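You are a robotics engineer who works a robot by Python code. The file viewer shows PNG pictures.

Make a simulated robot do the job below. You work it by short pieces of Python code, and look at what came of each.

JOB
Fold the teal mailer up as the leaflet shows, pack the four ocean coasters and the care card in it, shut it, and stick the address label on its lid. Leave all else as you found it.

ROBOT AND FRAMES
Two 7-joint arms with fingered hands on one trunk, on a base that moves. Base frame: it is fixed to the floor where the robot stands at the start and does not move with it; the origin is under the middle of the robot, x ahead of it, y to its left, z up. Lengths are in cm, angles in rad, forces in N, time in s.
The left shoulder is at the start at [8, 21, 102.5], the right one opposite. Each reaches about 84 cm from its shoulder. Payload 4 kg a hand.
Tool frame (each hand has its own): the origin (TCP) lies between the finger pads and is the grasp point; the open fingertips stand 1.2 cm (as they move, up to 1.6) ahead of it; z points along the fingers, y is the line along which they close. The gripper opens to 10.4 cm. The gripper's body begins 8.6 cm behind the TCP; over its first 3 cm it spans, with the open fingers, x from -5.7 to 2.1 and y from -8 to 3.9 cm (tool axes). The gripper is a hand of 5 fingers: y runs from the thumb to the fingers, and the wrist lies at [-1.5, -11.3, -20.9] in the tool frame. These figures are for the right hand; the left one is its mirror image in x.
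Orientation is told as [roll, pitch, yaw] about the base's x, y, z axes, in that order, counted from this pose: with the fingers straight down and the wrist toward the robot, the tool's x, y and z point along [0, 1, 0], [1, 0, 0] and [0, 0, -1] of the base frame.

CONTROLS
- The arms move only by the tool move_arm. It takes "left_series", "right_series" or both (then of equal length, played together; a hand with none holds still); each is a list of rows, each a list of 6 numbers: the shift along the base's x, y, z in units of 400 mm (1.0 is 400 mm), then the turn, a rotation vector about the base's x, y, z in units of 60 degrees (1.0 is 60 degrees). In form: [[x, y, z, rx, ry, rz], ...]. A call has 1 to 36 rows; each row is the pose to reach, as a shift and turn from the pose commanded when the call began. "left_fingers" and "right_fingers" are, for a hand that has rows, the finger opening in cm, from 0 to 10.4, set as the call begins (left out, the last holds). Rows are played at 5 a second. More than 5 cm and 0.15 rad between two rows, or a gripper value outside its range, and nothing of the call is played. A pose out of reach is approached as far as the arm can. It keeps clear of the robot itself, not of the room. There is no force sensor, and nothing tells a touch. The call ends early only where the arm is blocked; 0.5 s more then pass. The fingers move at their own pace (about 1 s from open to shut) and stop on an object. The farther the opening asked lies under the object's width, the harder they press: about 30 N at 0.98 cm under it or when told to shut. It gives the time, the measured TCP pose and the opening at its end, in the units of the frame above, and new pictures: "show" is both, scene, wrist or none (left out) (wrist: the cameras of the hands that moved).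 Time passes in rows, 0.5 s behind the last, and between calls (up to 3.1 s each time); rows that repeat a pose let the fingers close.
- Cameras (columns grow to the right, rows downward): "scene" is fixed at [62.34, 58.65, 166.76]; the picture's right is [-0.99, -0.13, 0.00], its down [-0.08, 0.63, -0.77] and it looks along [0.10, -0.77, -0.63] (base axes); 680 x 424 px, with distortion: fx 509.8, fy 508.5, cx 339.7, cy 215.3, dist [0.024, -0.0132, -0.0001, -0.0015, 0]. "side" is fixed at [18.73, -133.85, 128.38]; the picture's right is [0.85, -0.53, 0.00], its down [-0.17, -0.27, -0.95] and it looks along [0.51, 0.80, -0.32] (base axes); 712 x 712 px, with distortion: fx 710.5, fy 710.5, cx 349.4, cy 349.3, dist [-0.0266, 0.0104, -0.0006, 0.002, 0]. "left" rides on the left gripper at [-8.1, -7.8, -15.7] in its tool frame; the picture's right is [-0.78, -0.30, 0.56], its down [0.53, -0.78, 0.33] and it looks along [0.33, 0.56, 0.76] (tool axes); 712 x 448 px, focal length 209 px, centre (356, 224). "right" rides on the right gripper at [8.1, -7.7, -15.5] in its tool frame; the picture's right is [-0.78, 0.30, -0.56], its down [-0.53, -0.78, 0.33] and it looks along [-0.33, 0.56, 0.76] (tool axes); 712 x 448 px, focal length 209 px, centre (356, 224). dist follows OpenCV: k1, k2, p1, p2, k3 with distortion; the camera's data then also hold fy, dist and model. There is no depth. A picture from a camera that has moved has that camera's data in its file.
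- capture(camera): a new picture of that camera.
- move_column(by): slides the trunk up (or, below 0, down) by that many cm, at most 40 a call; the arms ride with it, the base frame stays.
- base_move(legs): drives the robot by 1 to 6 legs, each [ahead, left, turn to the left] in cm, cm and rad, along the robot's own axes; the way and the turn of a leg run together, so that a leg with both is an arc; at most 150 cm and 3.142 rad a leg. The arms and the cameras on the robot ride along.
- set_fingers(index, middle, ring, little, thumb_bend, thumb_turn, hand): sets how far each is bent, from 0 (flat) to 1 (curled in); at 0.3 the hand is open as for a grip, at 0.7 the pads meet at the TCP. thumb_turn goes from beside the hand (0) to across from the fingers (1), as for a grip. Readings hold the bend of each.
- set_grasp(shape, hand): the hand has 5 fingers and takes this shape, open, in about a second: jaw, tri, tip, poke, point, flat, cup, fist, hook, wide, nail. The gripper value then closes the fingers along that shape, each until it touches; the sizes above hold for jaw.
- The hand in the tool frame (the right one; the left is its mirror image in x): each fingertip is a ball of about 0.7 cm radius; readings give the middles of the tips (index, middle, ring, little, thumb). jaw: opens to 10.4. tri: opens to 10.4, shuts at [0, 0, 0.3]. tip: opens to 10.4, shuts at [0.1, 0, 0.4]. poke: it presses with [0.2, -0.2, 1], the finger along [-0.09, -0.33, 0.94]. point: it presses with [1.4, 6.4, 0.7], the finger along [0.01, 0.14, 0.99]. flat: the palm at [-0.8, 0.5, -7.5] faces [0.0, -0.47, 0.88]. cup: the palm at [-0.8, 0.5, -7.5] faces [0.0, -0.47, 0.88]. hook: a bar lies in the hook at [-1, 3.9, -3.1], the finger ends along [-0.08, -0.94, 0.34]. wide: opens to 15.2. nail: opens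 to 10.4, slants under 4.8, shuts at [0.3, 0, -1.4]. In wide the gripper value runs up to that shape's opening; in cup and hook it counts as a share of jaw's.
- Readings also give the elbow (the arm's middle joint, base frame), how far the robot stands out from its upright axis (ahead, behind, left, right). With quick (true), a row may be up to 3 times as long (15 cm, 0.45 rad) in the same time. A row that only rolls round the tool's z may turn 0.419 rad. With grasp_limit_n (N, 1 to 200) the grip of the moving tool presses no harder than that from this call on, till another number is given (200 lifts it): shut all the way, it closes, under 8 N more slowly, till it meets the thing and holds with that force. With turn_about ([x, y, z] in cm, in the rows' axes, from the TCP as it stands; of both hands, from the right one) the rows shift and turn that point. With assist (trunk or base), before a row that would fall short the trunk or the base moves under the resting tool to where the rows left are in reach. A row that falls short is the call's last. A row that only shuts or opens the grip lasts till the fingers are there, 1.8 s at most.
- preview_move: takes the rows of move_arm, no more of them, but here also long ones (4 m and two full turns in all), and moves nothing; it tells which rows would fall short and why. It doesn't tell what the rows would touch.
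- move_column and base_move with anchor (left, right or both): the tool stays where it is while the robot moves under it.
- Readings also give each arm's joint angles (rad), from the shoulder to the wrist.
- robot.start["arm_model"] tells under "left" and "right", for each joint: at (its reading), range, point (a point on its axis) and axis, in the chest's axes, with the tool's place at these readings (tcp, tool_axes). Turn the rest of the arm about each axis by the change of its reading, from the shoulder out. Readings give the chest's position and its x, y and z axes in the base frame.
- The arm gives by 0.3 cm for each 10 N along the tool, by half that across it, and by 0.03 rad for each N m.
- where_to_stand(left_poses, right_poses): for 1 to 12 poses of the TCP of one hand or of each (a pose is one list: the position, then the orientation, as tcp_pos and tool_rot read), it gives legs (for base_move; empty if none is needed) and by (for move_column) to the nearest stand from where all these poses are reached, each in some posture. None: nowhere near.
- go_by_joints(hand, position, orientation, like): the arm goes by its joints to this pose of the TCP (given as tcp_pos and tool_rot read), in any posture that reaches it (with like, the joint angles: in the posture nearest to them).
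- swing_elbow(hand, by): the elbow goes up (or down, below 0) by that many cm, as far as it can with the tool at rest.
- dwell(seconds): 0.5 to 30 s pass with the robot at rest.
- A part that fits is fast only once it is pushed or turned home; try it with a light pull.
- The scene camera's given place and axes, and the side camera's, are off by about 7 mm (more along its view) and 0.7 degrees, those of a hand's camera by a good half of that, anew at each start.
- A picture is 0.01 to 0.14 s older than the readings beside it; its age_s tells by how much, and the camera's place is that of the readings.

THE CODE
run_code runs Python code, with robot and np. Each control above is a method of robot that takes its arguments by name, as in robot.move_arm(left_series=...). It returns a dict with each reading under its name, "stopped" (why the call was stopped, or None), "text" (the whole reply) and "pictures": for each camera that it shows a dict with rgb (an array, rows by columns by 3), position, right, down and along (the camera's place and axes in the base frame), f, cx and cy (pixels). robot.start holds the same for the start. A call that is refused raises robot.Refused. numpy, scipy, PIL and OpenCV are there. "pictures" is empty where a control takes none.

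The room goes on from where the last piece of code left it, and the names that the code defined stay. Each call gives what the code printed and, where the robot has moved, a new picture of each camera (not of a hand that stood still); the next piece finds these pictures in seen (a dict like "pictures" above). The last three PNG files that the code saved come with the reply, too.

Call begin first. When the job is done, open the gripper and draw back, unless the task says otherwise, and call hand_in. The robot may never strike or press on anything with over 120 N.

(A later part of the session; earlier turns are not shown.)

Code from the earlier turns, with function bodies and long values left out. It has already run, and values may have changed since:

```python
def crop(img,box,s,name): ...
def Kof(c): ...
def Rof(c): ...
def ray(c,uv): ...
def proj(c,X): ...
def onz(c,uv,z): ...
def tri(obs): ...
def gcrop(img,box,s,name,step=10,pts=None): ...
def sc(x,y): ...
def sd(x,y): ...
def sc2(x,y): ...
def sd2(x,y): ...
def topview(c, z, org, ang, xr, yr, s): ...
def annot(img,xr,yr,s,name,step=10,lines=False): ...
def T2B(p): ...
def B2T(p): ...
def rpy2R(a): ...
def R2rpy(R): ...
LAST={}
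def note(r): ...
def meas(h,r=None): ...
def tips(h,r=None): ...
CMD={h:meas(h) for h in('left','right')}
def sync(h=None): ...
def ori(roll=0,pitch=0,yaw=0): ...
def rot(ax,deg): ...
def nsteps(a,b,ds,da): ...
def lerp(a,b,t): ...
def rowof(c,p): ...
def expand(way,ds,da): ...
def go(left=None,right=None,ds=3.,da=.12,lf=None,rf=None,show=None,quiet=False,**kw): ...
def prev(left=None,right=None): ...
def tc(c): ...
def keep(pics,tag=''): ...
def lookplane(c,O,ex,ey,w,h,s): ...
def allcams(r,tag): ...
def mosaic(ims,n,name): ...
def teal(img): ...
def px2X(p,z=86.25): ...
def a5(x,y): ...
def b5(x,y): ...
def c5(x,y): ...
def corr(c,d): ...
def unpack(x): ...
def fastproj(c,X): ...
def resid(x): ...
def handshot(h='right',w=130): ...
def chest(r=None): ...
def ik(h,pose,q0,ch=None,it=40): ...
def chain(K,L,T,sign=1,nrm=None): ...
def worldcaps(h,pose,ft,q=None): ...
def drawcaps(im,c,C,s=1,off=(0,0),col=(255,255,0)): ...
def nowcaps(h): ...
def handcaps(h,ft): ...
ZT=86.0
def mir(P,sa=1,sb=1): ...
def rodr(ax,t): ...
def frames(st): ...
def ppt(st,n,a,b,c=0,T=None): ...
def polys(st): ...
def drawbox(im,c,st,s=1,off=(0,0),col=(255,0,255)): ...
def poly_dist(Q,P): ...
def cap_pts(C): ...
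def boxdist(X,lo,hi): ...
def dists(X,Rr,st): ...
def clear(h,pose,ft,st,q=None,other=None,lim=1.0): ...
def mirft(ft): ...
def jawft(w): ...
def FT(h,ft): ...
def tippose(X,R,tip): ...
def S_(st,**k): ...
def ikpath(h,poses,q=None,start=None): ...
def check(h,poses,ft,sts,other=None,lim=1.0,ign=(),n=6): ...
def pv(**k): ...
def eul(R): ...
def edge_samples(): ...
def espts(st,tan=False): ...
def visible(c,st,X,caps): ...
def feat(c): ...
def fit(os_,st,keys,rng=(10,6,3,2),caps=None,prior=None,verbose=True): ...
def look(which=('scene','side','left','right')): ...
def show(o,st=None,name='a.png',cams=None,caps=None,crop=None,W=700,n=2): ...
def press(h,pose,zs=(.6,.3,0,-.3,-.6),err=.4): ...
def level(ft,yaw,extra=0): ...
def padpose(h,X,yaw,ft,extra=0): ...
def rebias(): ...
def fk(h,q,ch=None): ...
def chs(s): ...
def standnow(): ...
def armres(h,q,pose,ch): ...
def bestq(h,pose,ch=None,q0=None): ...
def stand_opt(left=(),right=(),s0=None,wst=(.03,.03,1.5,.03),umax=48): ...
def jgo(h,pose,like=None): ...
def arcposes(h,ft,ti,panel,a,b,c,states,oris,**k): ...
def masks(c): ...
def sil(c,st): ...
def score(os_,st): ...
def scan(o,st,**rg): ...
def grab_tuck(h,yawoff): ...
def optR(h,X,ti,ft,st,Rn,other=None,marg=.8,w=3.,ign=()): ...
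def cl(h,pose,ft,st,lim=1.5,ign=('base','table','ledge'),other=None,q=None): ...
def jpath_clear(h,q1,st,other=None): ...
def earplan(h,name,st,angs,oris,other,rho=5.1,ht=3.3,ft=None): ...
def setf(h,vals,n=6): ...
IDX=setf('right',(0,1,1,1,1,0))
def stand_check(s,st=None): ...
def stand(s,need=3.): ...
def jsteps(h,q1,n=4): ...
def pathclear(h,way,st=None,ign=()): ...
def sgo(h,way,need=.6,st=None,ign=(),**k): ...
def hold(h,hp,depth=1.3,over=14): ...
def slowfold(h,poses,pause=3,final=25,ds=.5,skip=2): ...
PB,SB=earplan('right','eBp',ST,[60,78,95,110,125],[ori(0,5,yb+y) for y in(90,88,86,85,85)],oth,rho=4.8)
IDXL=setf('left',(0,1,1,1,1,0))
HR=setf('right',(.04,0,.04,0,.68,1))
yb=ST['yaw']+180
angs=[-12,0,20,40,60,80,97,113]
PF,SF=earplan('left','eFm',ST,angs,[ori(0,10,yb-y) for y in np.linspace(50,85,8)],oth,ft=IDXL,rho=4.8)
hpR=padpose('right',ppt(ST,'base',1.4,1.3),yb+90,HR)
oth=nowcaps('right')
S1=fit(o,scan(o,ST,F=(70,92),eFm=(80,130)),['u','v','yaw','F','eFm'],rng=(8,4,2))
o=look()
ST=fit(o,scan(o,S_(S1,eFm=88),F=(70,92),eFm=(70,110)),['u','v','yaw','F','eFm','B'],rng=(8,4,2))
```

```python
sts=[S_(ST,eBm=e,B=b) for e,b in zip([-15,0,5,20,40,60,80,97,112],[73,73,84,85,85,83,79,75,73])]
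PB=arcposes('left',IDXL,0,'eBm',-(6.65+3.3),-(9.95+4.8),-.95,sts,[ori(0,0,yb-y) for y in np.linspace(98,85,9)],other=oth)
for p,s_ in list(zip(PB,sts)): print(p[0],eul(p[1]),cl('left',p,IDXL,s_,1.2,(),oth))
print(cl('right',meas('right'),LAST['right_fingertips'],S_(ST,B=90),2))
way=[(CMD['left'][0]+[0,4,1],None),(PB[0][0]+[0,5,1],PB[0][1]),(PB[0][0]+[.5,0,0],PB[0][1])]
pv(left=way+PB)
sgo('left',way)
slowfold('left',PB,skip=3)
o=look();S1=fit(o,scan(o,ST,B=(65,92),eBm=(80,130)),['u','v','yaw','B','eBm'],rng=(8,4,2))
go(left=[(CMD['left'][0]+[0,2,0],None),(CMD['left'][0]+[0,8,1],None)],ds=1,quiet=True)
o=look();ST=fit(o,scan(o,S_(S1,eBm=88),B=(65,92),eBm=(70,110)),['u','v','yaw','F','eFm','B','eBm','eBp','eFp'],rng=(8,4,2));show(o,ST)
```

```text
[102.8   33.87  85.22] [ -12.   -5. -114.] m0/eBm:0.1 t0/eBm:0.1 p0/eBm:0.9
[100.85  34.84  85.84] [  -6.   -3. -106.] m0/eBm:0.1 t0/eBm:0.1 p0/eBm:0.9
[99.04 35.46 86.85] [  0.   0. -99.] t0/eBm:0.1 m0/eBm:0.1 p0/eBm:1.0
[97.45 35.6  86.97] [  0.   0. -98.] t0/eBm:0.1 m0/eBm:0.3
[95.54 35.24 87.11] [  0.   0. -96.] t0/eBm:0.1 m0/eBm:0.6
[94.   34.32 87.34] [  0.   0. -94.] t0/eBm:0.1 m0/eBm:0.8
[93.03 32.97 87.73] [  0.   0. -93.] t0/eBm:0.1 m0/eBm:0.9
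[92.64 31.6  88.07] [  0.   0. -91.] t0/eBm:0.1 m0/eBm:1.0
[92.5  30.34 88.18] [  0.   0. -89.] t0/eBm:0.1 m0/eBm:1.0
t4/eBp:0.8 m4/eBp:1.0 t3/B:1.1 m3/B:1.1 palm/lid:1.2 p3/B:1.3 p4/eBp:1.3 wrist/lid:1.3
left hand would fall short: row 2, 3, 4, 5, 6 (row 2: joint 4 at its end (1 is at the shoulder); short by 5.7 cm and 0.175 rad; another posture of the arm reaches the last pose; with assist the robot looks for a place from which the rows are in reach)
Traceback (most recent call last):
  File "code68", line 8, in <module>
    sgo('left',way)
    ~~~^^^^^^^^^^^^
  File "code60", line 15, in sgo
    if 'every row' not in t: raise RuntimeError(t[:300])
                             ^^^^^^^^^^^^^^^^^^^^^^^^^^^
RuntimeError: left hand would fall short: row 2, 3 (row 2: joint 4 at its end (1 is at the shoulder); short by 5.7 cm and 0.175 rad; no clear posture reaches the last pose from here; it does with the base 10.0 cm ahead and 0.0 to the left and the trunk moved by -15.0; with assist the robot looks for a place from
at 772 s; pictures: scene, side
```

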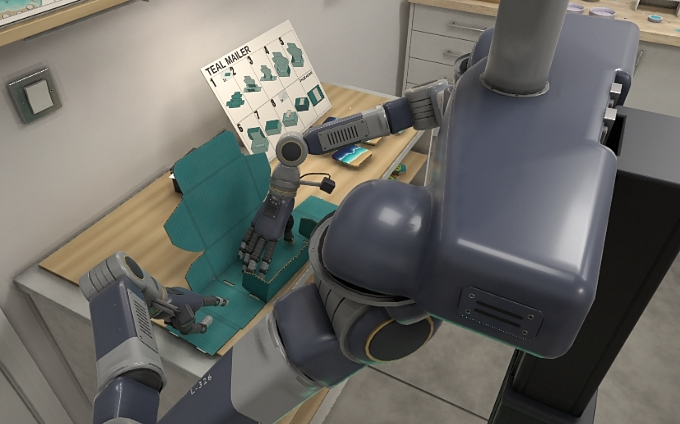

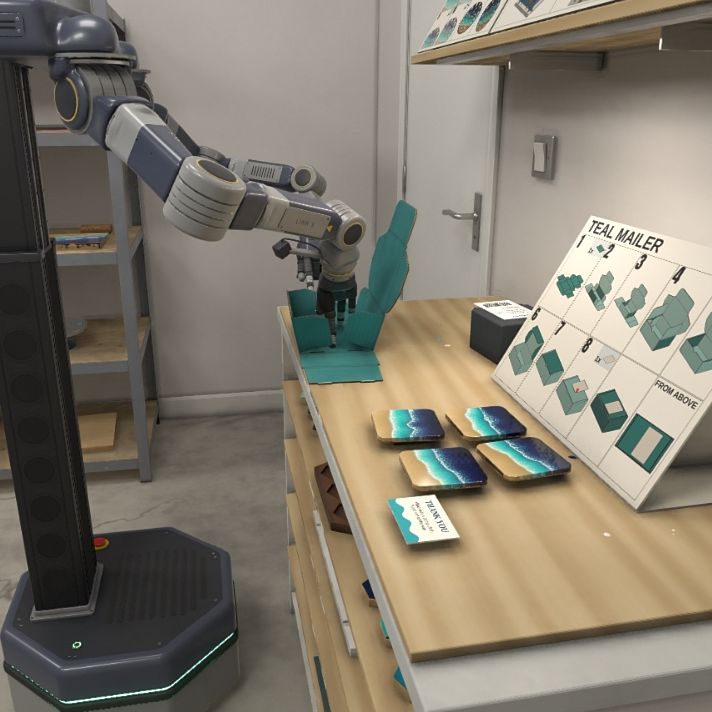

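```python
PB=[tippose(ppt(s_,'eBm',-(6.65+3.3),-(9.95+4.8),-.95),ori(-2,0,y),IDXL[0]) for s_,y in zip(sts,[-86,-86,-88,-90,-90,-90,-90,-90,-89])]
for p,s_ in list(zip(PB,sts)): print(p[0],eul(p[1]),cl('left',p,IDXL,s_,1.2,(),oth))
way=[(CMD['left'][0]+[0,4,1],None),(PB[0][0]+[0,4,1],PB[0][1]),(PB[0][0],PB[0][1])]
print(pathclear('left',way));pv(left=way+PB)
```

```text
[98.87 35.17 86.11] [ -2.   0. -86.] m0/eBm:-0.8 t0/eBm:-0.5 p0/eBm:0.4
[97.75 35.67 86.46] [ -2.   0. -86.] m0/eBm:-0.5 t0/eBm:-0.3 p0/eBm:0.5
[97.09 35.79 86.81] [ -2.   0. -88.] m0/eBm:-0.0 t0/eBm:0.0 p0/eBm:0.8
[96.1  35.83 86.94] [ -2.   0. -90.] t0/eBm:0.1 m0/eBm:0.3
[94.46 35.4  87.08] [ -2.   0. -90.] t0/eBm:0.1 m0/eBm:0.6
[93.19 34.43 87.31] [ -2.   0. -90.] t0/eBm:0.1 m0/eBm:0.8
[92.49 33.03 87.69] [ -2.   0. -90.] t0/eBm:0.1 m0/eBm:0.9
[92.37 31.62 88.03] [ -2.   0. -90.] t0/eBm:0.1 m0/eBm:1.0
[92.34 30.35 88.14] [ -2.  -0. -89.] t0/eBm:0.1 m0/eBm:1.0
(0.5, 'm0', 'eBm', '13/13')
every row is in reach
at 772 s; pictures: scene, side
```

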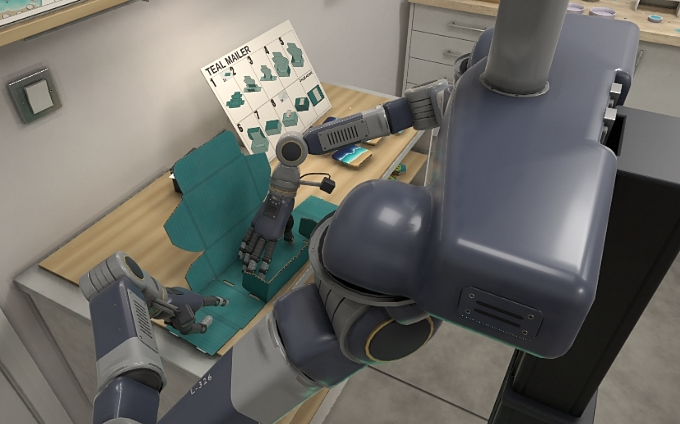

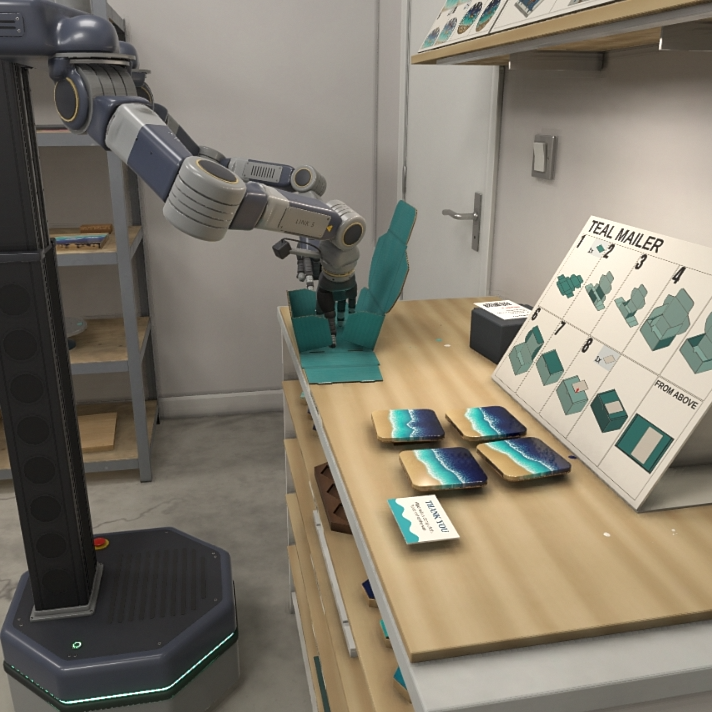

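```python
sgo('left',way,need=.4)
slowfold('left',PB,skip=3)
o=look();S1=fit(o,scan(o,ST,B=(65,92),eBm=(80,130)),['u','v','yaw','B','eBm'],rng=(8,4,2))
go(left=[(CMD['left'][0]+[0,2,0],None),(CMD['left'][0]+[0,8,1],None)],ds=1,quiet=True)
o=look();ST=fit(o,scan(o,S_(S1,eBm=88),B=(65,92),eBm=(70,110)),['u','v','yaw','F','eFm','B','eBm','eBp','eFp'],rng=(8,4,2));show(o,ST)
```

```text
scan {'B': 72.9, 'eBm': 92.5}
u=87.8(0.0) v=11.9(0.0) yaw=-184.4(0.0) B=73.3(0.1) eBm=90.2(1.8) | med 0.50 n 818
scan {'B': 72.9, 'eBm': 93.3}
u=87.8(0.0) v=11.9(0.0) yaw=-184.4(0.1) F=81.7(0.2) eFm=91.0(1.0) B=73.3(0.1) eBm=92.4(0.7) eBp=102.8(0.4) eFp=87.6(0.4) | med 0.48 n 919
at 827 s; pictures: scene, left, side, a.png
```

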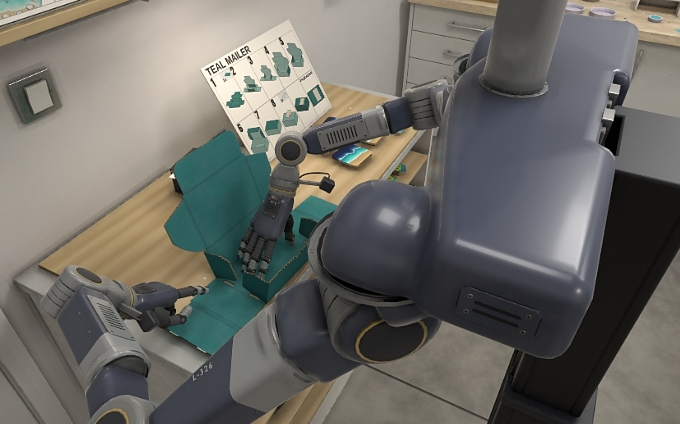

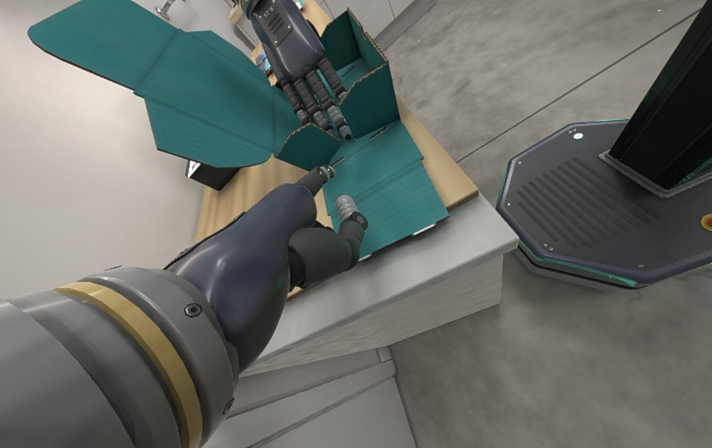

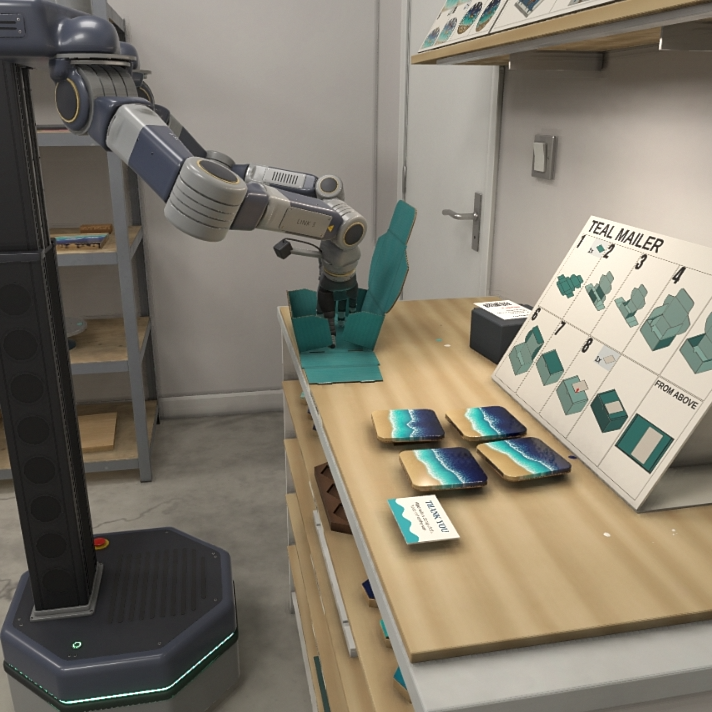

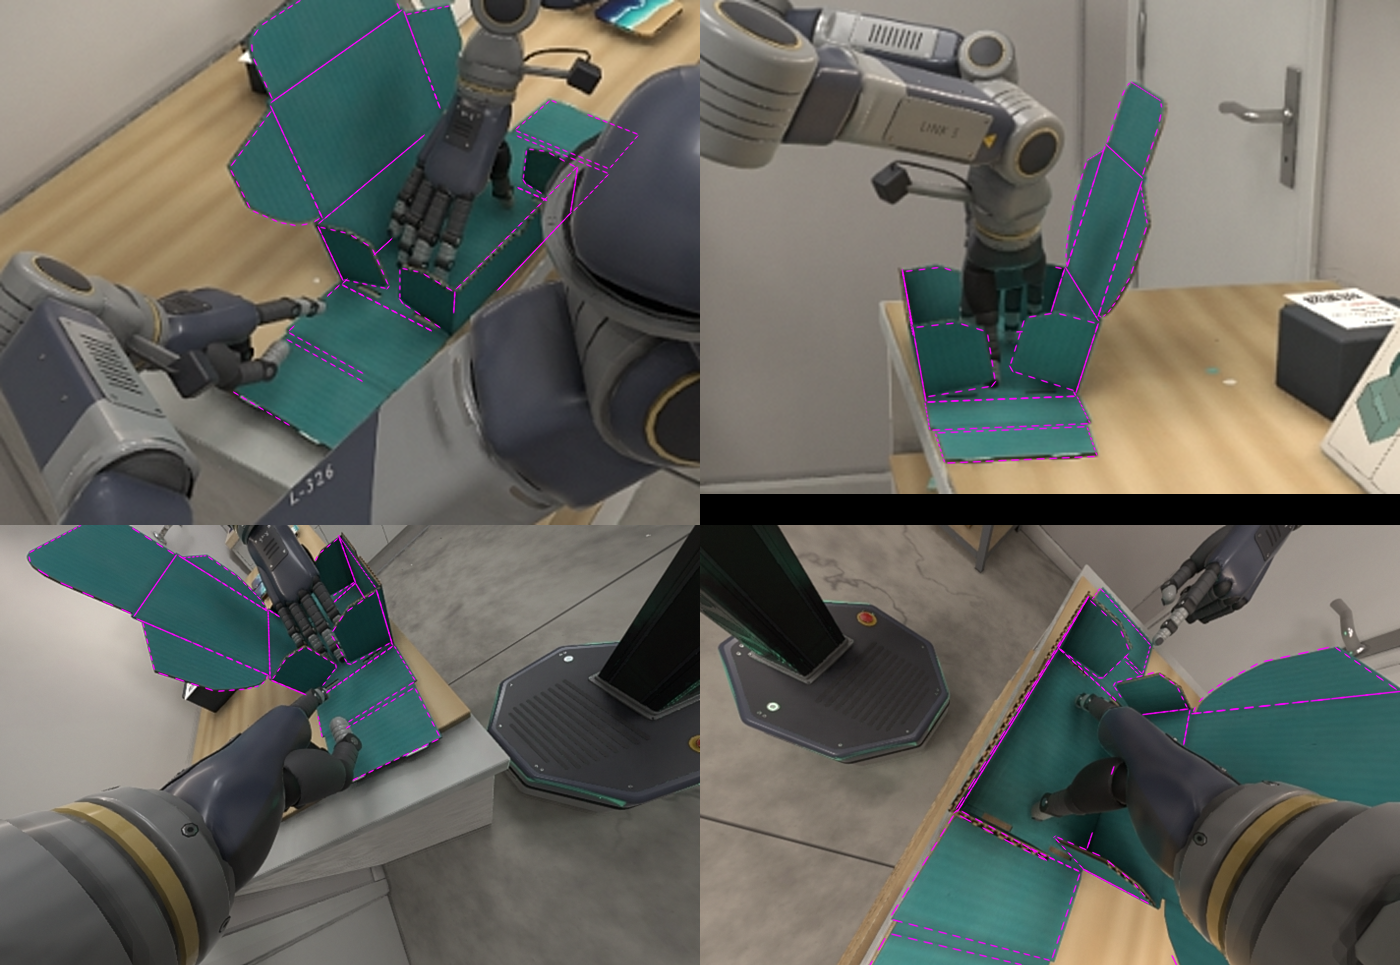

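```python
oth=nowcaps('right')
sts=[S_(ST,B=b) for b in(66,73,80,86,92.5)]
PW=[tippose(ppt(s_,'dm',-6.65-13.5,-13.3,-.95),ori(0,-10,-88),IDXL[0]) for s_ in sts]
for p,s_ in zip(PW,sts): print(p[0],cl('left',p,IDXL,s_,1.2,(),oth))
way=[(CMD['left'][0]+[0,5,8],None),(PW[0][0]+[0,6,0],PW[0][1]),PW[0]]
print(pathclear('left',way));pv(left=way+PW)
```

```text
[102.57  33.2   93.93] m0/dm:-0.7 t0/dm:-0.3 p0/dm:0.3
[101.07  33.32  94.62] m0/dm:-0.5 t0/dm:-0.2 p0/dm:0.3
[99.5  33.44 95.12] m0/dm:-0.4 t0/dm:-0.1 p0/dm:0.3
[98.12 33.55 95.39] m0/dm:-0.2 t0/dm:-0.1 p0/dm:0.4
[96.59 33.67 95.52] m0/dm:-0.1 t0/dm:0.1 p0/dm:0.5
(1.2, 'm0', 'dm', '14/14')
every row is in reach
at 827 s; pictures: scene, side
```

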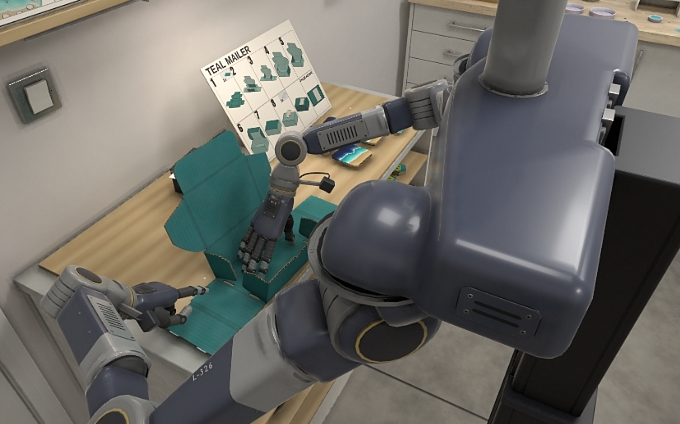

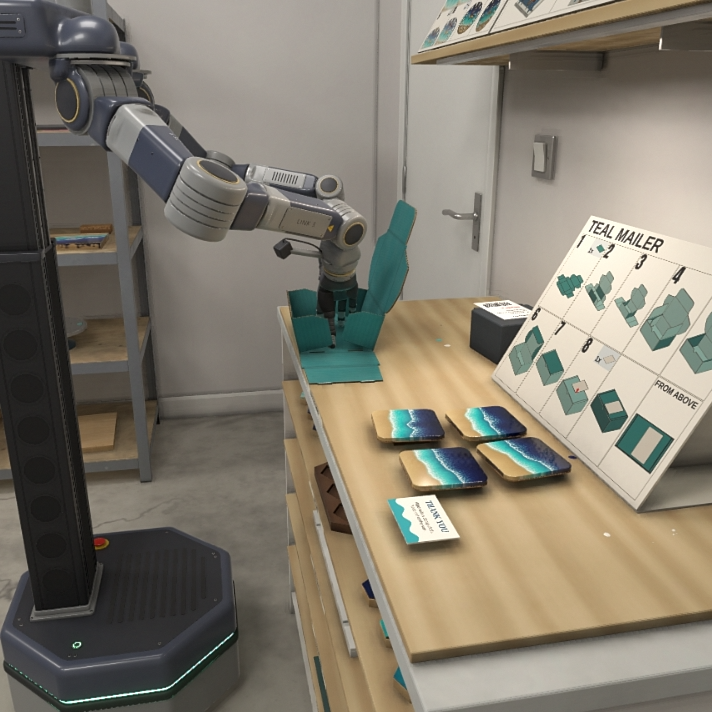

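```python
sgo('left',way);go(left=PW,ds=.6,quiet=True);note(robot.dwell(seconds=2))
o=look();S1=fit(o,scan(o,S_(ST,B=88),B=(78,95),lid=(-5,15),dm=(-5,25)),['u','v','yaw','B','lid','dm'],rng=(8,4,2))
go(left=[PW[2],(PW[2][0]+[0,7,0],None)],ds=1,quiet=True)
o=look();ST=fit(o,scan(o,S1,B=(78,95),lid=(-5,15),dm=(-5,25)),['u','v','yaw','B','lid','dm','eBm','eBp'],rng=(8,4,2))
sts=[S_(ST,F=t) for t in(66,80,86,92)]
PW=arcposes('left',IDXL,0,'F',6.65+5.5,-7,-.95,sts,[ori(0,0,yb-50)]*4,other=oth)
way=[(CMD['left'][0]+[-8,4,0],None),(PW[0][0]+[-2,10,6],PW[0][1]),(PW[0][0]+[-1,0,0],PW[0][1])]
sgo('left',way);go(left=PW,ds=.5,quiet=True);note(robot.dwell(seconds=2));go(left=[PW[0],(PW[0][0]+[-2,10,8],None)],ds=1,quiet=True)
o=look();ST=fit(o,scan(o,ST,F=(75,95)),['u','v','yaw','F','B','lid','eFm','eFp','eBm','eBp'],rng=(8,4,2));show(o,ST)
```

```text
scan {'B': 92.9, 'lid': 0.0, 'dm': 1.2}
u=87.6(0.0) v=11.8(0.0) yaw=-184.8(0.1) B=91.1(0.3) lid=1.6(0.5) dm=2.5(0.5) | med 0.53 n 885
scan {'B': 83.0, 'lid': 1.7, 'dm': 3.8}
u=87.6(0.0) v=11.8(0.0) yaw=-184.8(0.0) B=83.9(0.3) lid=0.6(0.4) dm=1.1(0.5) eBm=93.8(0.7) eBp=102.9(0.4) | med 0.45 n 914
scan {'F': 92.5}
u=87.8(0.0) v=11.8(0.0) yaw=-185.0(0.1) F=89.6(0.2) B=84.8(0.3) lid=-0.6(0.5) eFm=89.1(0.9) eFp=87.2(0.4) eBm=91.8(0.7) eBp=102.9(0.4) | med 0.41 n 984
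at 849 s; pictures: scene, left, side, a.png
```

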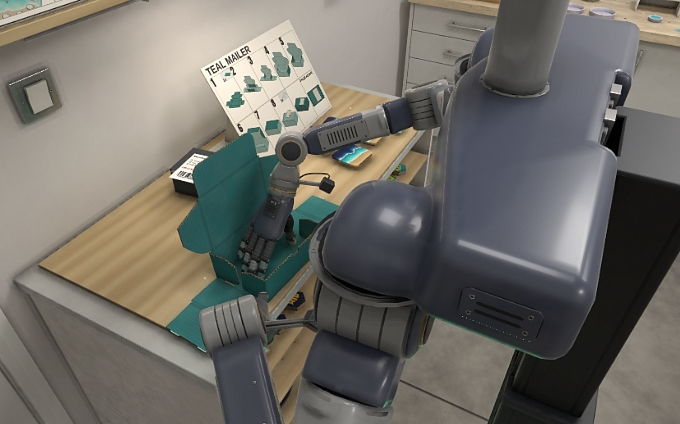

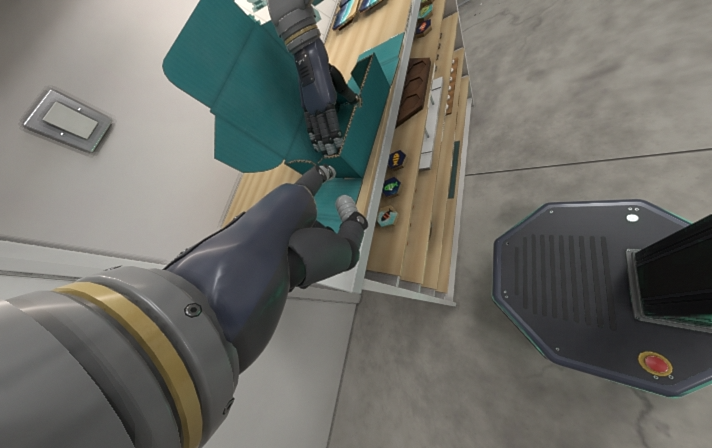

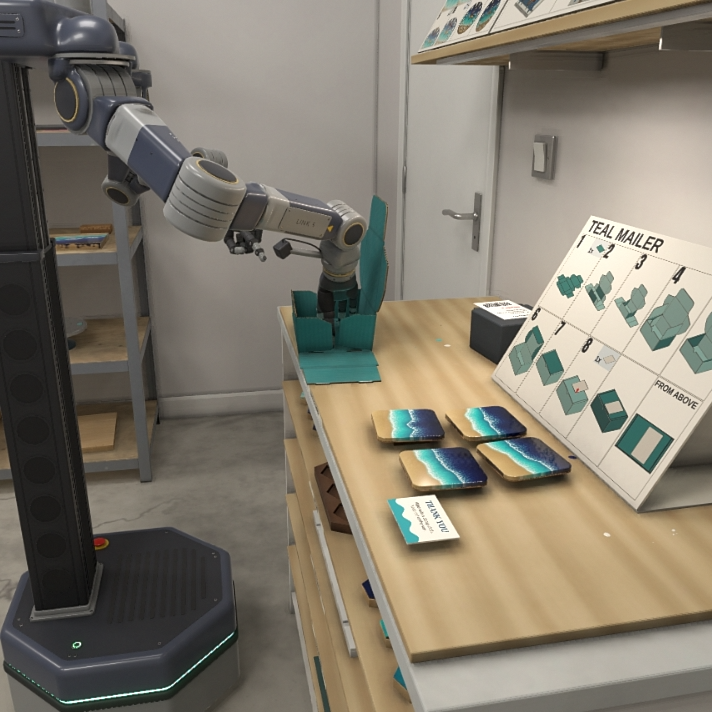

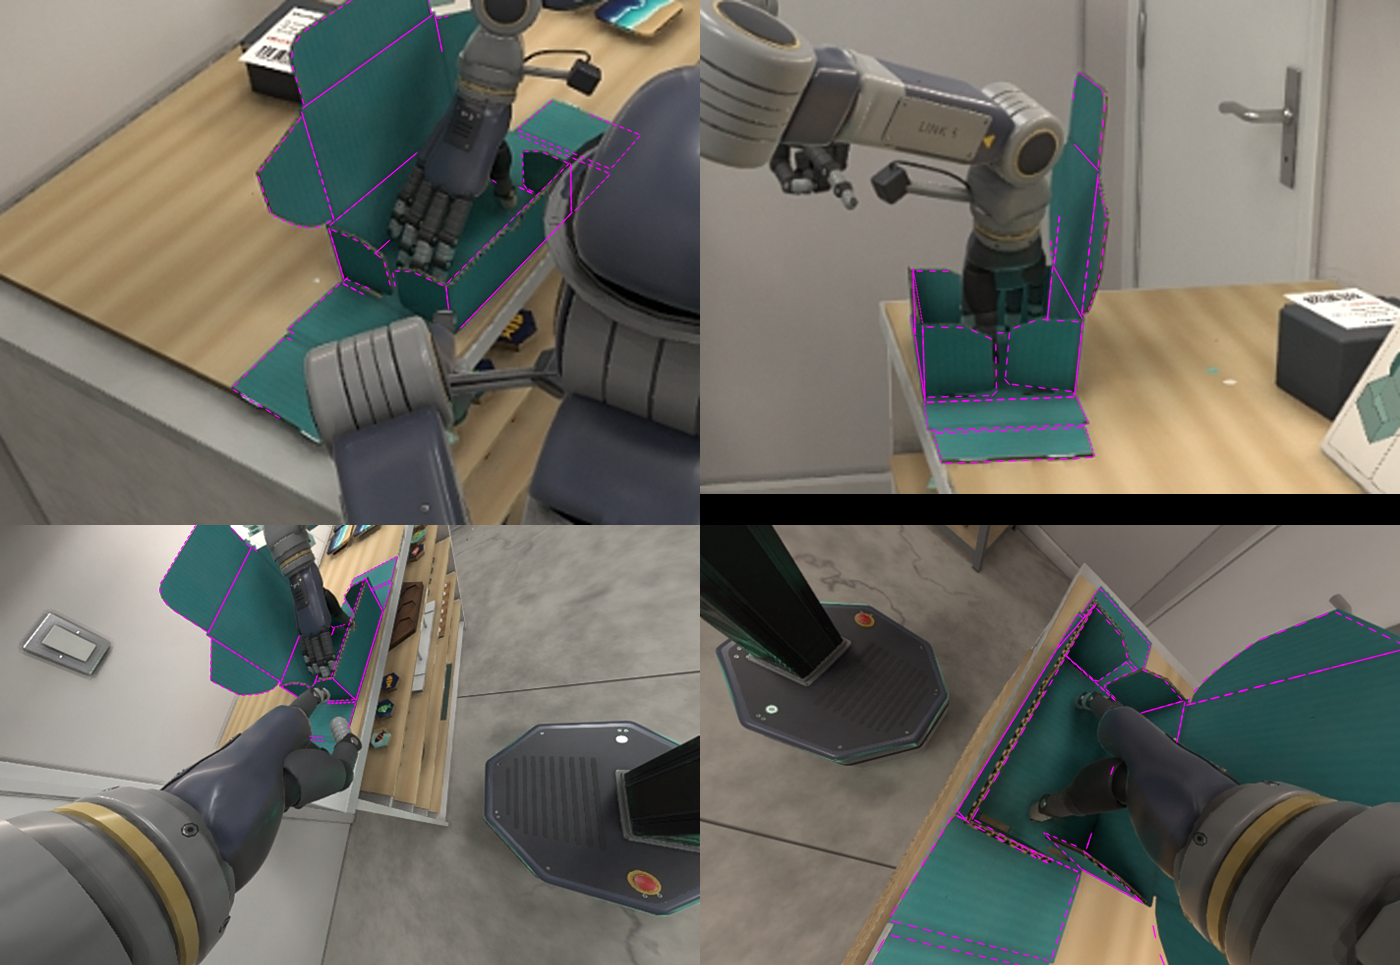

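```python
p,R=meas('right');go(right=(p+[0,0,1.2],CMD['right'][1]),ds=.6,quiet=True)
ftR=np.array(LAST['right_fingertips'])
tgt=S_(ST,u=83.8,v=12,yaw=-180)
pp=padpose('right',ppt(tgt,'base',1.4,1.0),90,ftR);pp=(pp[0]+[0,0,1.2],pp[1])
dF=min(d for d,a,b in clear('right',pp,ftR,tgt,lim=8) if b=='F');print(dF,[x for x in clear('right',(pp[0]-[dF,0,0],pp[1]),ftR,tgt,lim=1.2)])
pull=(pp[0]-[dF,0,0],pp[1])
go(right=[(CMD['right'][0]*[1,0,0]+pull[0]*[0,1,1],pull[1]),pull],ds=.6,quiet=True)
go(right=(pull[0]+[3,0,0],None),ds=1,quiet=True)
o=look();ST=fit(o,scan(o,S_(ST,u=84,yaw=-182),u=(82,87),yaw=(-190,-175),v=(10,14)),['u','v','yaw','F','B'],rng=(8,4,2));show(o,ST)
```

```text
1.88 [(-0.0, 'p0', 'F'), (0.04, 'm0', 'F'), (0.06, 't0', 'F'), (0.32, 'p4', 'F'), (0.59, 'm4', 'F'), (0.74, 't4', 'F'), (1.08, 't4', 'base'), (1.17, 't1', 'base')]
scan {'u': 84.5, 'yaw': -178.1, 'v': 12.3}
u=84.2(0.0) v=12.1(0.0) yaw=-177.9(0.1) F=84.9(0.2) B=82.9(0.1) | med 0.41 n 980
at 855 s; pictures: scene, right, side, a.png
```

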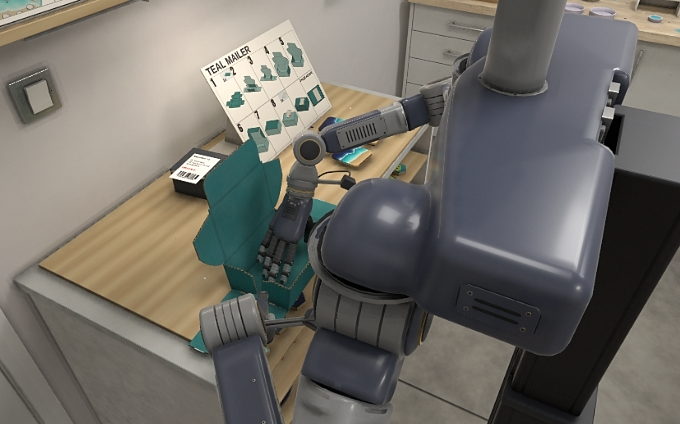

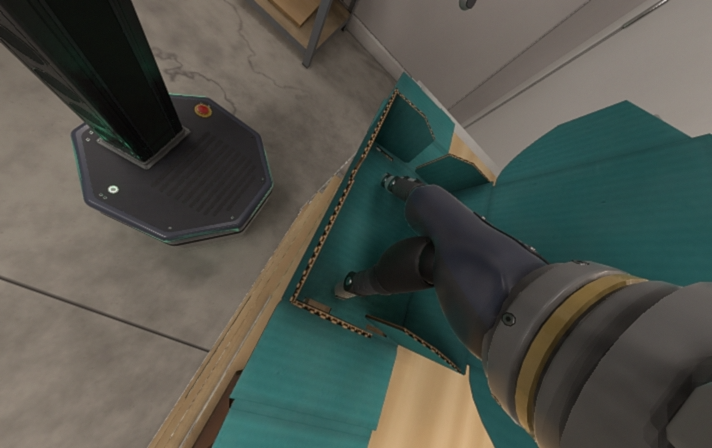

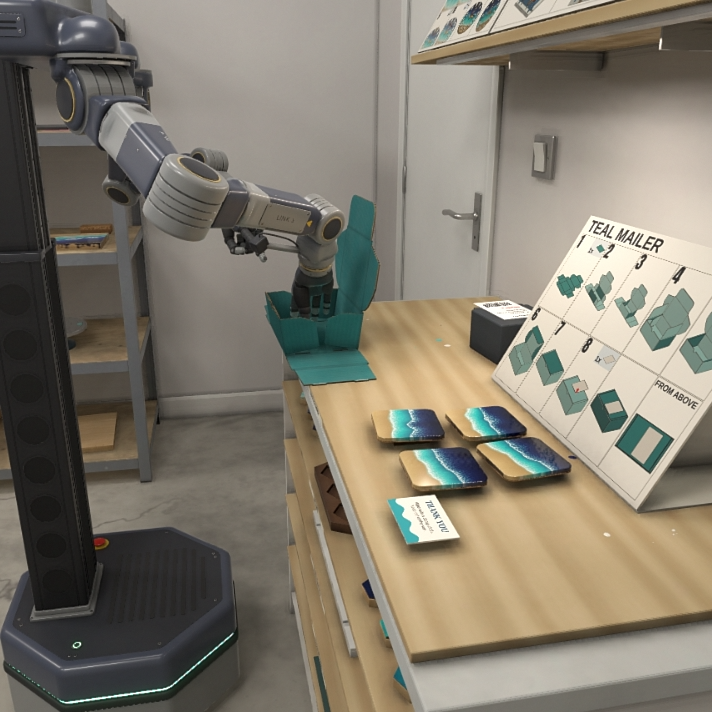

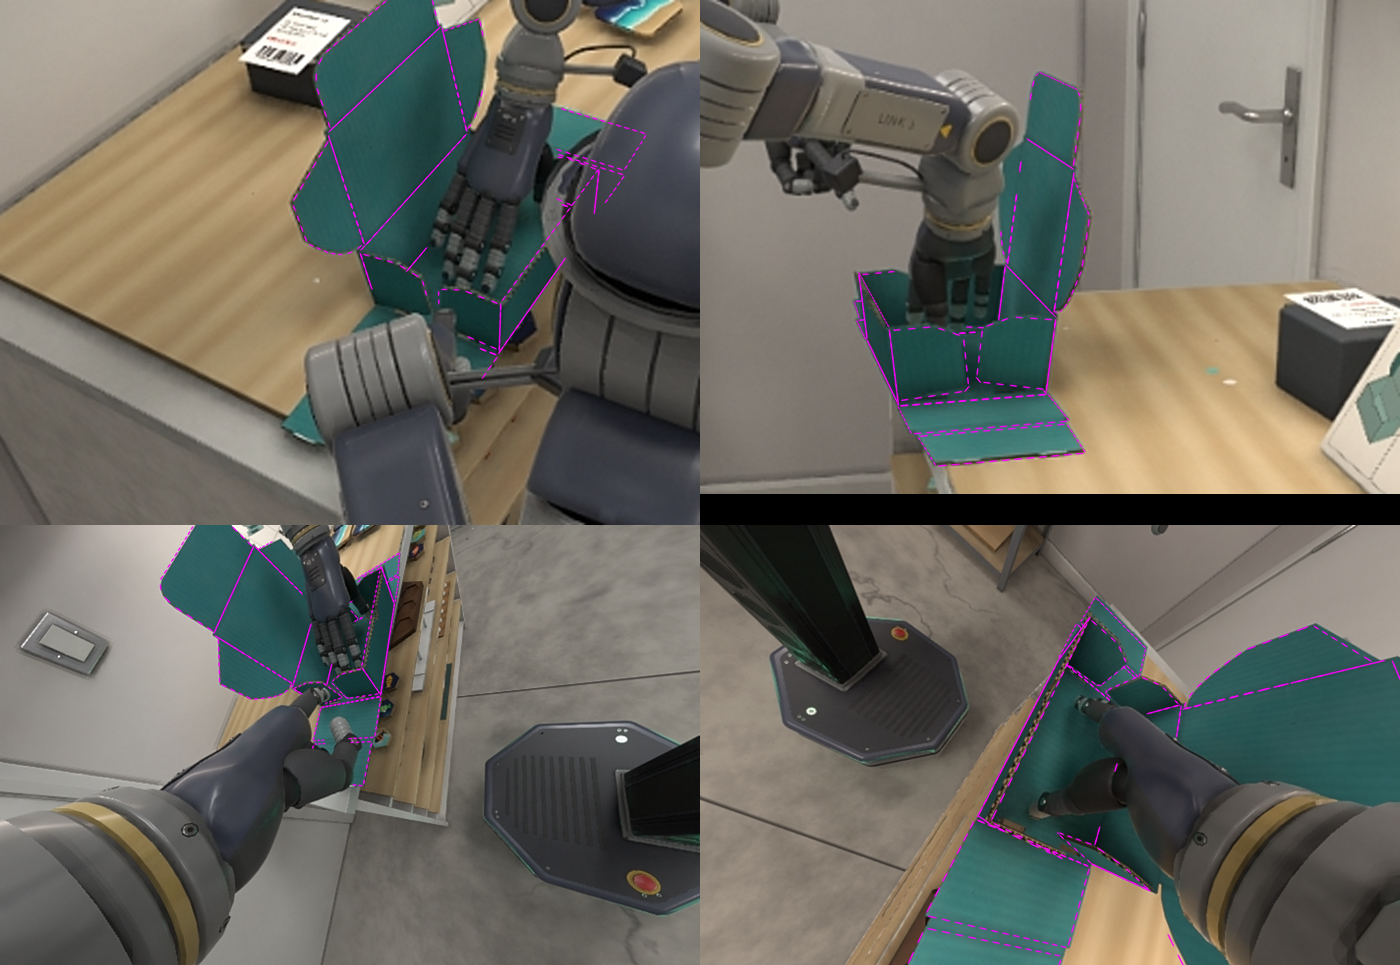

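```python
sgo('right',[(CMD['right'][0]+[0,0,13],None)],need=.3)
HR=setf('right',(.04,0,.04,0,.72,1));print(HR)
o=look();ST=fit(o,ST,['u','v','yaw','F','B','eFm','eFp','eBm','eBp'],rng=(6,3,2));yb=ST['yaw']+180
def holdpose(h,ft,a,bt):
    sg=1 if h=='right' else -1
    R=level(ft,yb+90*sg);mid=ft[4].copy();X=ppt(ST,'base',a,bt*sg);X[2]=ZT+1.1
    return tippose(X,R,mid)
hpR=holdpose('right',HR,0.6,7.0);oth=worldcaps('right',hpR,HR)
print(hpR[0]+HR@hpR[1].T,cl('right',hpR,HR,ST,2))
plan=[(-12,(0,-48,-45)),(0,(0,-48,-45)),(15,(0,-44,-48)),(30,(0,-38,-52)),(45,(0,-32,-56)),(60,(0,-25,-60)),(75,(0,-18,-65)),(89,(0,-12,-70))]
sts=[S_(ST,Sm=t) for t,_ in plan]
PS=[optR('left',ppt(s_,'Sm',a_,-16.2,-.9),0,IDXL,s_,ori(*e),other=oth) for s_,(t,e),a_ in zip(sts,plan,[5.3,5.3,5.3,5.2,5,4.8,4.5,4.2])]
for p,s_ in zip(PS,sts): print(p[0],eul(p[1]),cl('left',p,IDXL,s_,1.2,(),oth))
sg_,qs=stand_opt([PS[0],PS[3],PS[5],PS[7]],[hpR],s0=[36,25,.2,126])
```

```text
[[ 1.11  9.32 -2.04]
 [-1.05 10.69 -1.89]
 [-3.17  9.38 -1.85]
 [-5.41  7.66 -3.55]
 [-0.2  -1.78  0.63]]
u=84.1(0.0) v=12.2(0.0) yaw=-178.0(0.1) F=84.4(0.2) B=82.8(0.1) eFm=91.3(0.9) eFp=86.2(0.5) eBm=91.8(0.8) eBp=102.0(0.7) | med 0.42 n 1223
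[[82.04 16.58 87.55]
 [84.15 17.97 87.14]
 [86.32 16.76 87.36]
 [88.61 15.48 89.36]
 [83.76  5.23 87.1 ]] t4/eBp:1.2 m4/eBp:1.3 p4/eBp:1.4 t3/B:1.6 m3/B:1.8
[76.93 30.66 74.52] [ -1. -59. -43.] m0/Sm:0.0 m0/Pm:0.0 t0/Sm:0.1 t0/Pm:0.1 m0/Im:0.2 t0/Im:0.4 t0/ledge:1.1 p0/Im:1.1
[76.13 31.9  76.18] [ -0. -51. -45.] m0/Sm:0.0 t0/Sm:0.1 m0/Pm:0.1 t0/Pm:0.1 m0/Im:0.3 t0/Im:0.5 t0/ledge:1.1 p0/Im:1.2
[75.61 32.85 78.31] [  0. -44. -48.] t0/Sm:0.1 m0/Sm:0.2 m0/Pm:0.2 t0/Pm:0.2 m0/Im:0.4 t0/Im:0.5
[75.52 33.33 80.41] [  0. -38. -52.] t0/Sm:0.1 m0/Pm:0.3 m0/Sm:0.3 t0/Pm:0.4 m0/Im:0.6 t0/Im:0.6
[75.69 33.43 82.45] [  0. -32. -56.] t0/Sm:0.1 t0/Pm:0.5 m0/Sm:0.5 m0/Pm:0.5 m0/Im:0.8 t0/Im:0.8
[75.95 33.27 84.46] [  0. -25. -60.] t0/Sm:0.1 t0/Pm:0.6 m0/Sm:0.7 m0/Pm:0.7 m0/Im:0.9 t0/Im:1.0
[76.63 32.82 86.24] [ -0. -18. -65.] t0/Sm:0.1 t0/Pm:0.7 m0/Sm:0.9 m0/Pm:0.9 t0/Im:1.1 m0/Im:1.1
[77.52 32.11 87.56] [  0. -12. -70.] t0/Sm:0.1 t0/eFm:0.6 t0/Pm:0.7 m0/Sm:1.1 m0/Pm:1.1
stand 27.3 14.7 15.1 113.2 cost 0.6
  left [ 0.85  0.37 -1.2   1.03  2.37 -0.95 -2.12] 0.2
  left [ 0.95  0.59 -1.29  1.39  1.8  -0.92 -1.36] 0.1
  left [ 0.78  0.86 -1.24  1.41  1.7  -1.05 -1.06] 0.0
  left [ 0.55  1.11 -1.19  1.27  1.69 -1.23 -0.97] 0.0
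  right [ 0.8   1.24 -1.23  1.31  1.51 -1.52 -0.91] 0.0
at 858 s; pictures: scene, right, side
```

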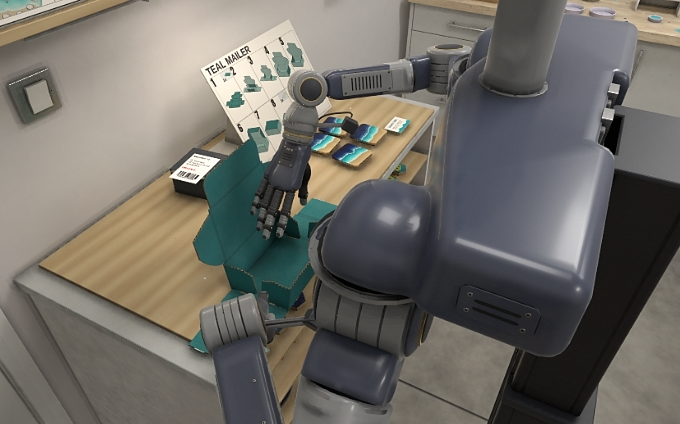

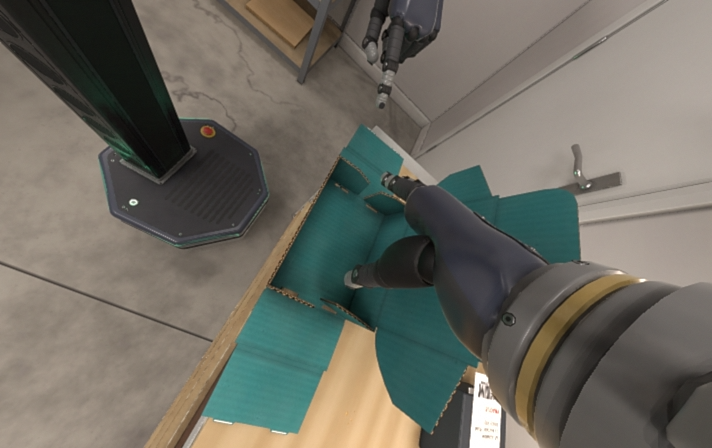

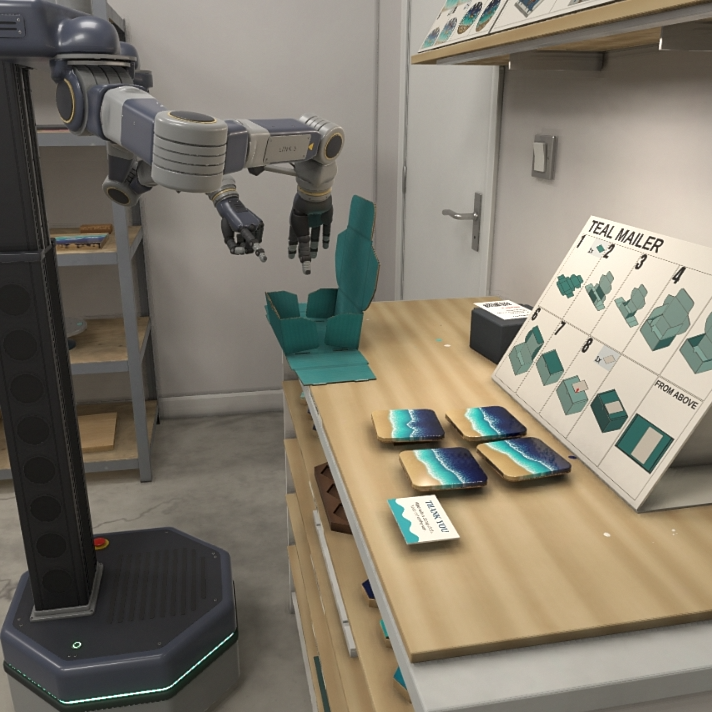

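```python
def rollplan(h,st,phis,psis,rho=5.5,a0=1.3,S=89.5):
    sd_='p' if h=='right' else 'm';sb=1 if h=='right' else -1;out=[]
    for ph,ps in zip(phis,psis):
        s_=S_(st,**{'S'+sd_:S,'P'+sd_:ph/2,'I'+sd_:ph/2});R=ori(0,ps,st['yaw']+180+90*sb)
        X=ppt(s_,'I'+sd_,a0,sb*(18.15+rho),-.92);T=frames(s_)['S'+sd_]
        for w in np.arange(0,10.41,.05):
            ft=FT(h,jawft(w));p=tippose(X,R,ft[0]*[0,1,1]);th=p[0]+R@ft[4]
            loc=(th-T[1])@T[0]
            if loc[2]<-.92 and ph>=85:break
        out.append((ph,round(w,2),p,s_,abs(loc[1])-10.3))
    return out
phis=[-15,0,30,60,90,110,130,150,165,180];psis=[-50,-50,-48,-42,-32,-24,-16,-8,-3,0]
RP=rollplan('left',ST,phis,psis)
for ph,w,p,s_,ht in RP: print(ph,w,p[0],'thumb h %.1f'%ht,cl('left',p,FT('left',jawft(w)),s_,1.,(),oth))
sg_,qs=stand_opt([PS[0],PS[4],PS[7],RP[0][2],RP[4][2],RP[-1][2]],[hpR],s0=[32,20,.2,120])
```

```text
-15 10.4 [82.21 29.09 94.77] thumb h 4.0 t1/Im:0.1 t0/Im:0.1 m1/Im:0.2 t2/Im:0.2 m2/Im:0.8 t3/Im:0.9
0 10.4 [82.26 27.61 95.22] thumb h 4.4 t1/Im:0.1 t0/Im:0.1 t2/Im:0.3 m1/Im:0.5
30 10.4 [82.36 24.7  95.09] thumb h 4.4 t1/Im:0.0 t0/Im:0.1 t2/Im:0.4
60 10.4 [82.44 22.58 93.83] thumb h 3.5 t1/Im:0.0 t0/Im:0.1 t2/Im:0.5
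90 6.7 [82.52 20.21 92.94] thumb h 4.4 t1/Im:0.0 t4/Sm:0.1 t0/Im:0.1 t2/Im:0.4 t4/eFm:0.6
110 6.2 [82.53 20.12 91.54] thumb h 3.6 t1/Im:0.1 t4/Sm:0.1 t0/Im:0.1 t2/Im:0.4 t4/eFm:0.6
130 5.2 [82.52 20.37 90.27] thumb h 2.9 t4/Sm:0.0 t1/Im:0.1 t0/Im:0.1 m1/other:0.2 t1/other:0.3 t2/Im:0.3 t4/eFm:0.5 t2/other:1.0
150 3.8 [82.5  20.92 89.23] thumb h 2.4 m1/other:-0.1 t1/other:-0.1 t4/Sm:0.0 t1/Im:0.1 t0/Im:0.1 t2/Im:0.3 t4/eFm:0.5 m2/other:0.6
165 2.55 [82.48 21.5  88.62] thumb h 2.1 m1/other:0.0 t4/Sm:0.0 t1/Im:0.1 t0/Im:0.1 t1/other:0.1 t2/Im:0.2 t3/Im:0.5 t4/eFm:0.5
180 1.15 [82.45 22.16 88.19] thumb h 1.8 t4/Sm:0.0 t0/Im:0.1 t1/Im:0.1 t2/Im:0.1 t3/Im:0.2 t2/eBm:0.3 t0/eFm:0.3 t1/eFm:0.3
stand 31.1 11.8 10.1 113.3 cost 0.8
  left [ 1.15  0.12 -0.94  1.17  1.9  -1.24 -1.95] 0.3
  left [ 1.26  0.67 -1.4   1.56  1.75 -1.08 -1.24] 0.1
  left [ 0.86  1.03 -1.23  1.49  1.67 -1.29 -0.95] 0.0
  left [ 0.58  1.07 -1.07  0.84  2.4  -1.57 -1.57] 0.2
  left [ 0.46  1.12 -1.12  1.08  2.11 -1.32 -1.32] 0.1
  left [ 0.34  1.25 -1.22  1.12  1.68 -1.39 -1.03] 0.1
  right [ 0.66  1.23 -1.27  1.39  1.49 -1.47 -0.78] 0.0
at 858 s; pictures: none, as the robot has not moved
```

```python
sgo('right',[(CMD['right'][0]+[-2,-3,16],None)]);sgo('left',[(np.array([80,48,112]),ori(0,-10,-45))])
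stand([31,14,np.radians(10),116])
print(CMD['left'][0],CMD['right'][0])
app=[(PS[0][0]+[-4,12,16],PS[2][1]),(PS[0][0]+[-5,8,0],PS[1][1]),(PS[0][0]+[-2,0,0],PS[0][1])]
print(pathclear('left',app));pv(left=app+PS);pv(right=[(hpR[0]+[-1,0,14],hpR[1]),hpR])
```

```text
sweep (9.9, 'right', 't2', 'F')
stand now [31.14 13.99] 10.1 115.9
[65.28 43.15 97.89] [ 72.87   0.67 103.32]
(1.4, 't0', 'Sm', '20/20')
every row is in reach
every row is in reach
at 868 s; pictures: scene, right, left, side
```

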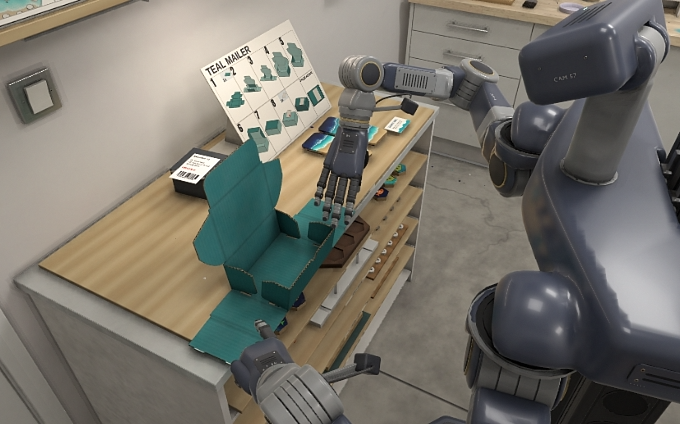

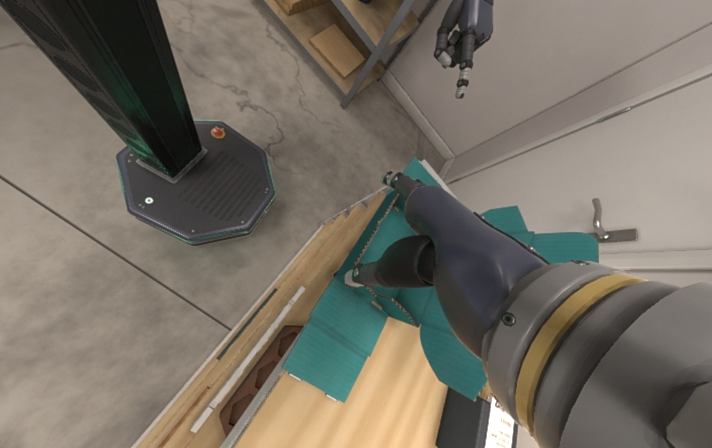

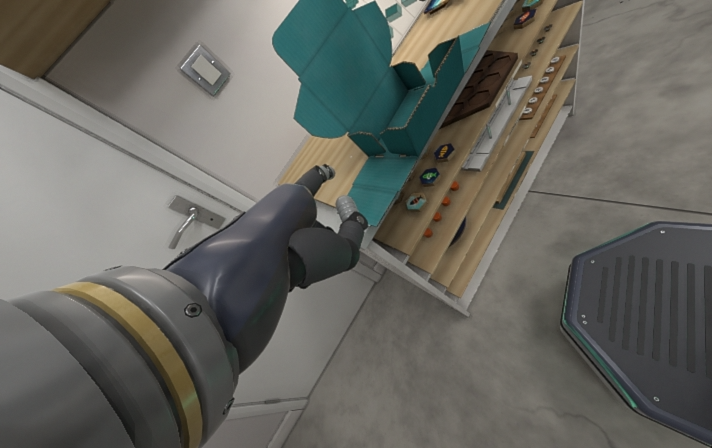

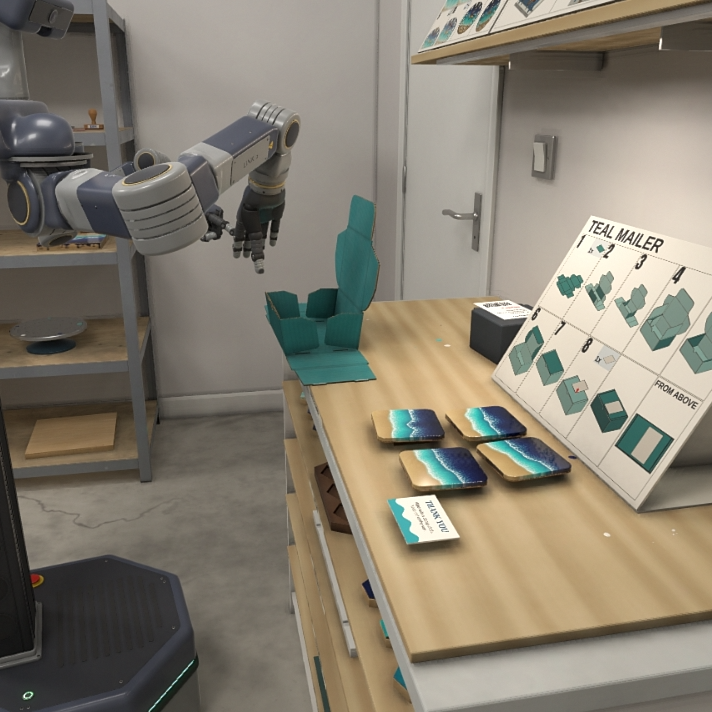

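```python
hold('right',hpR,depth=1.1)
sgo('left',app)
slowfold('left',PS[:6],final=3,skip=3)
o=look();S1=fit(o,scan(o,ST,Sm=(30,75)),['u','v','yaw','Sm','Im','F','B'],rng=(8,4,2));show(o,S1)
```

```text
hold err [-0.23  0.53  0.86] [87.3  87.25 87.11 89.13 87.01]
scan {'Sm': 67.5}
u=84.2(0.0) v=12.2(0.0) yaw=-177.8(0.1) Sm=65.0(0.4) Im=3.9(1.4) F=85.3(0.2) B=83.3(0.1) | med 0.47 n 981
at 894 s; pictures: scene, right, left, side, a.png
```

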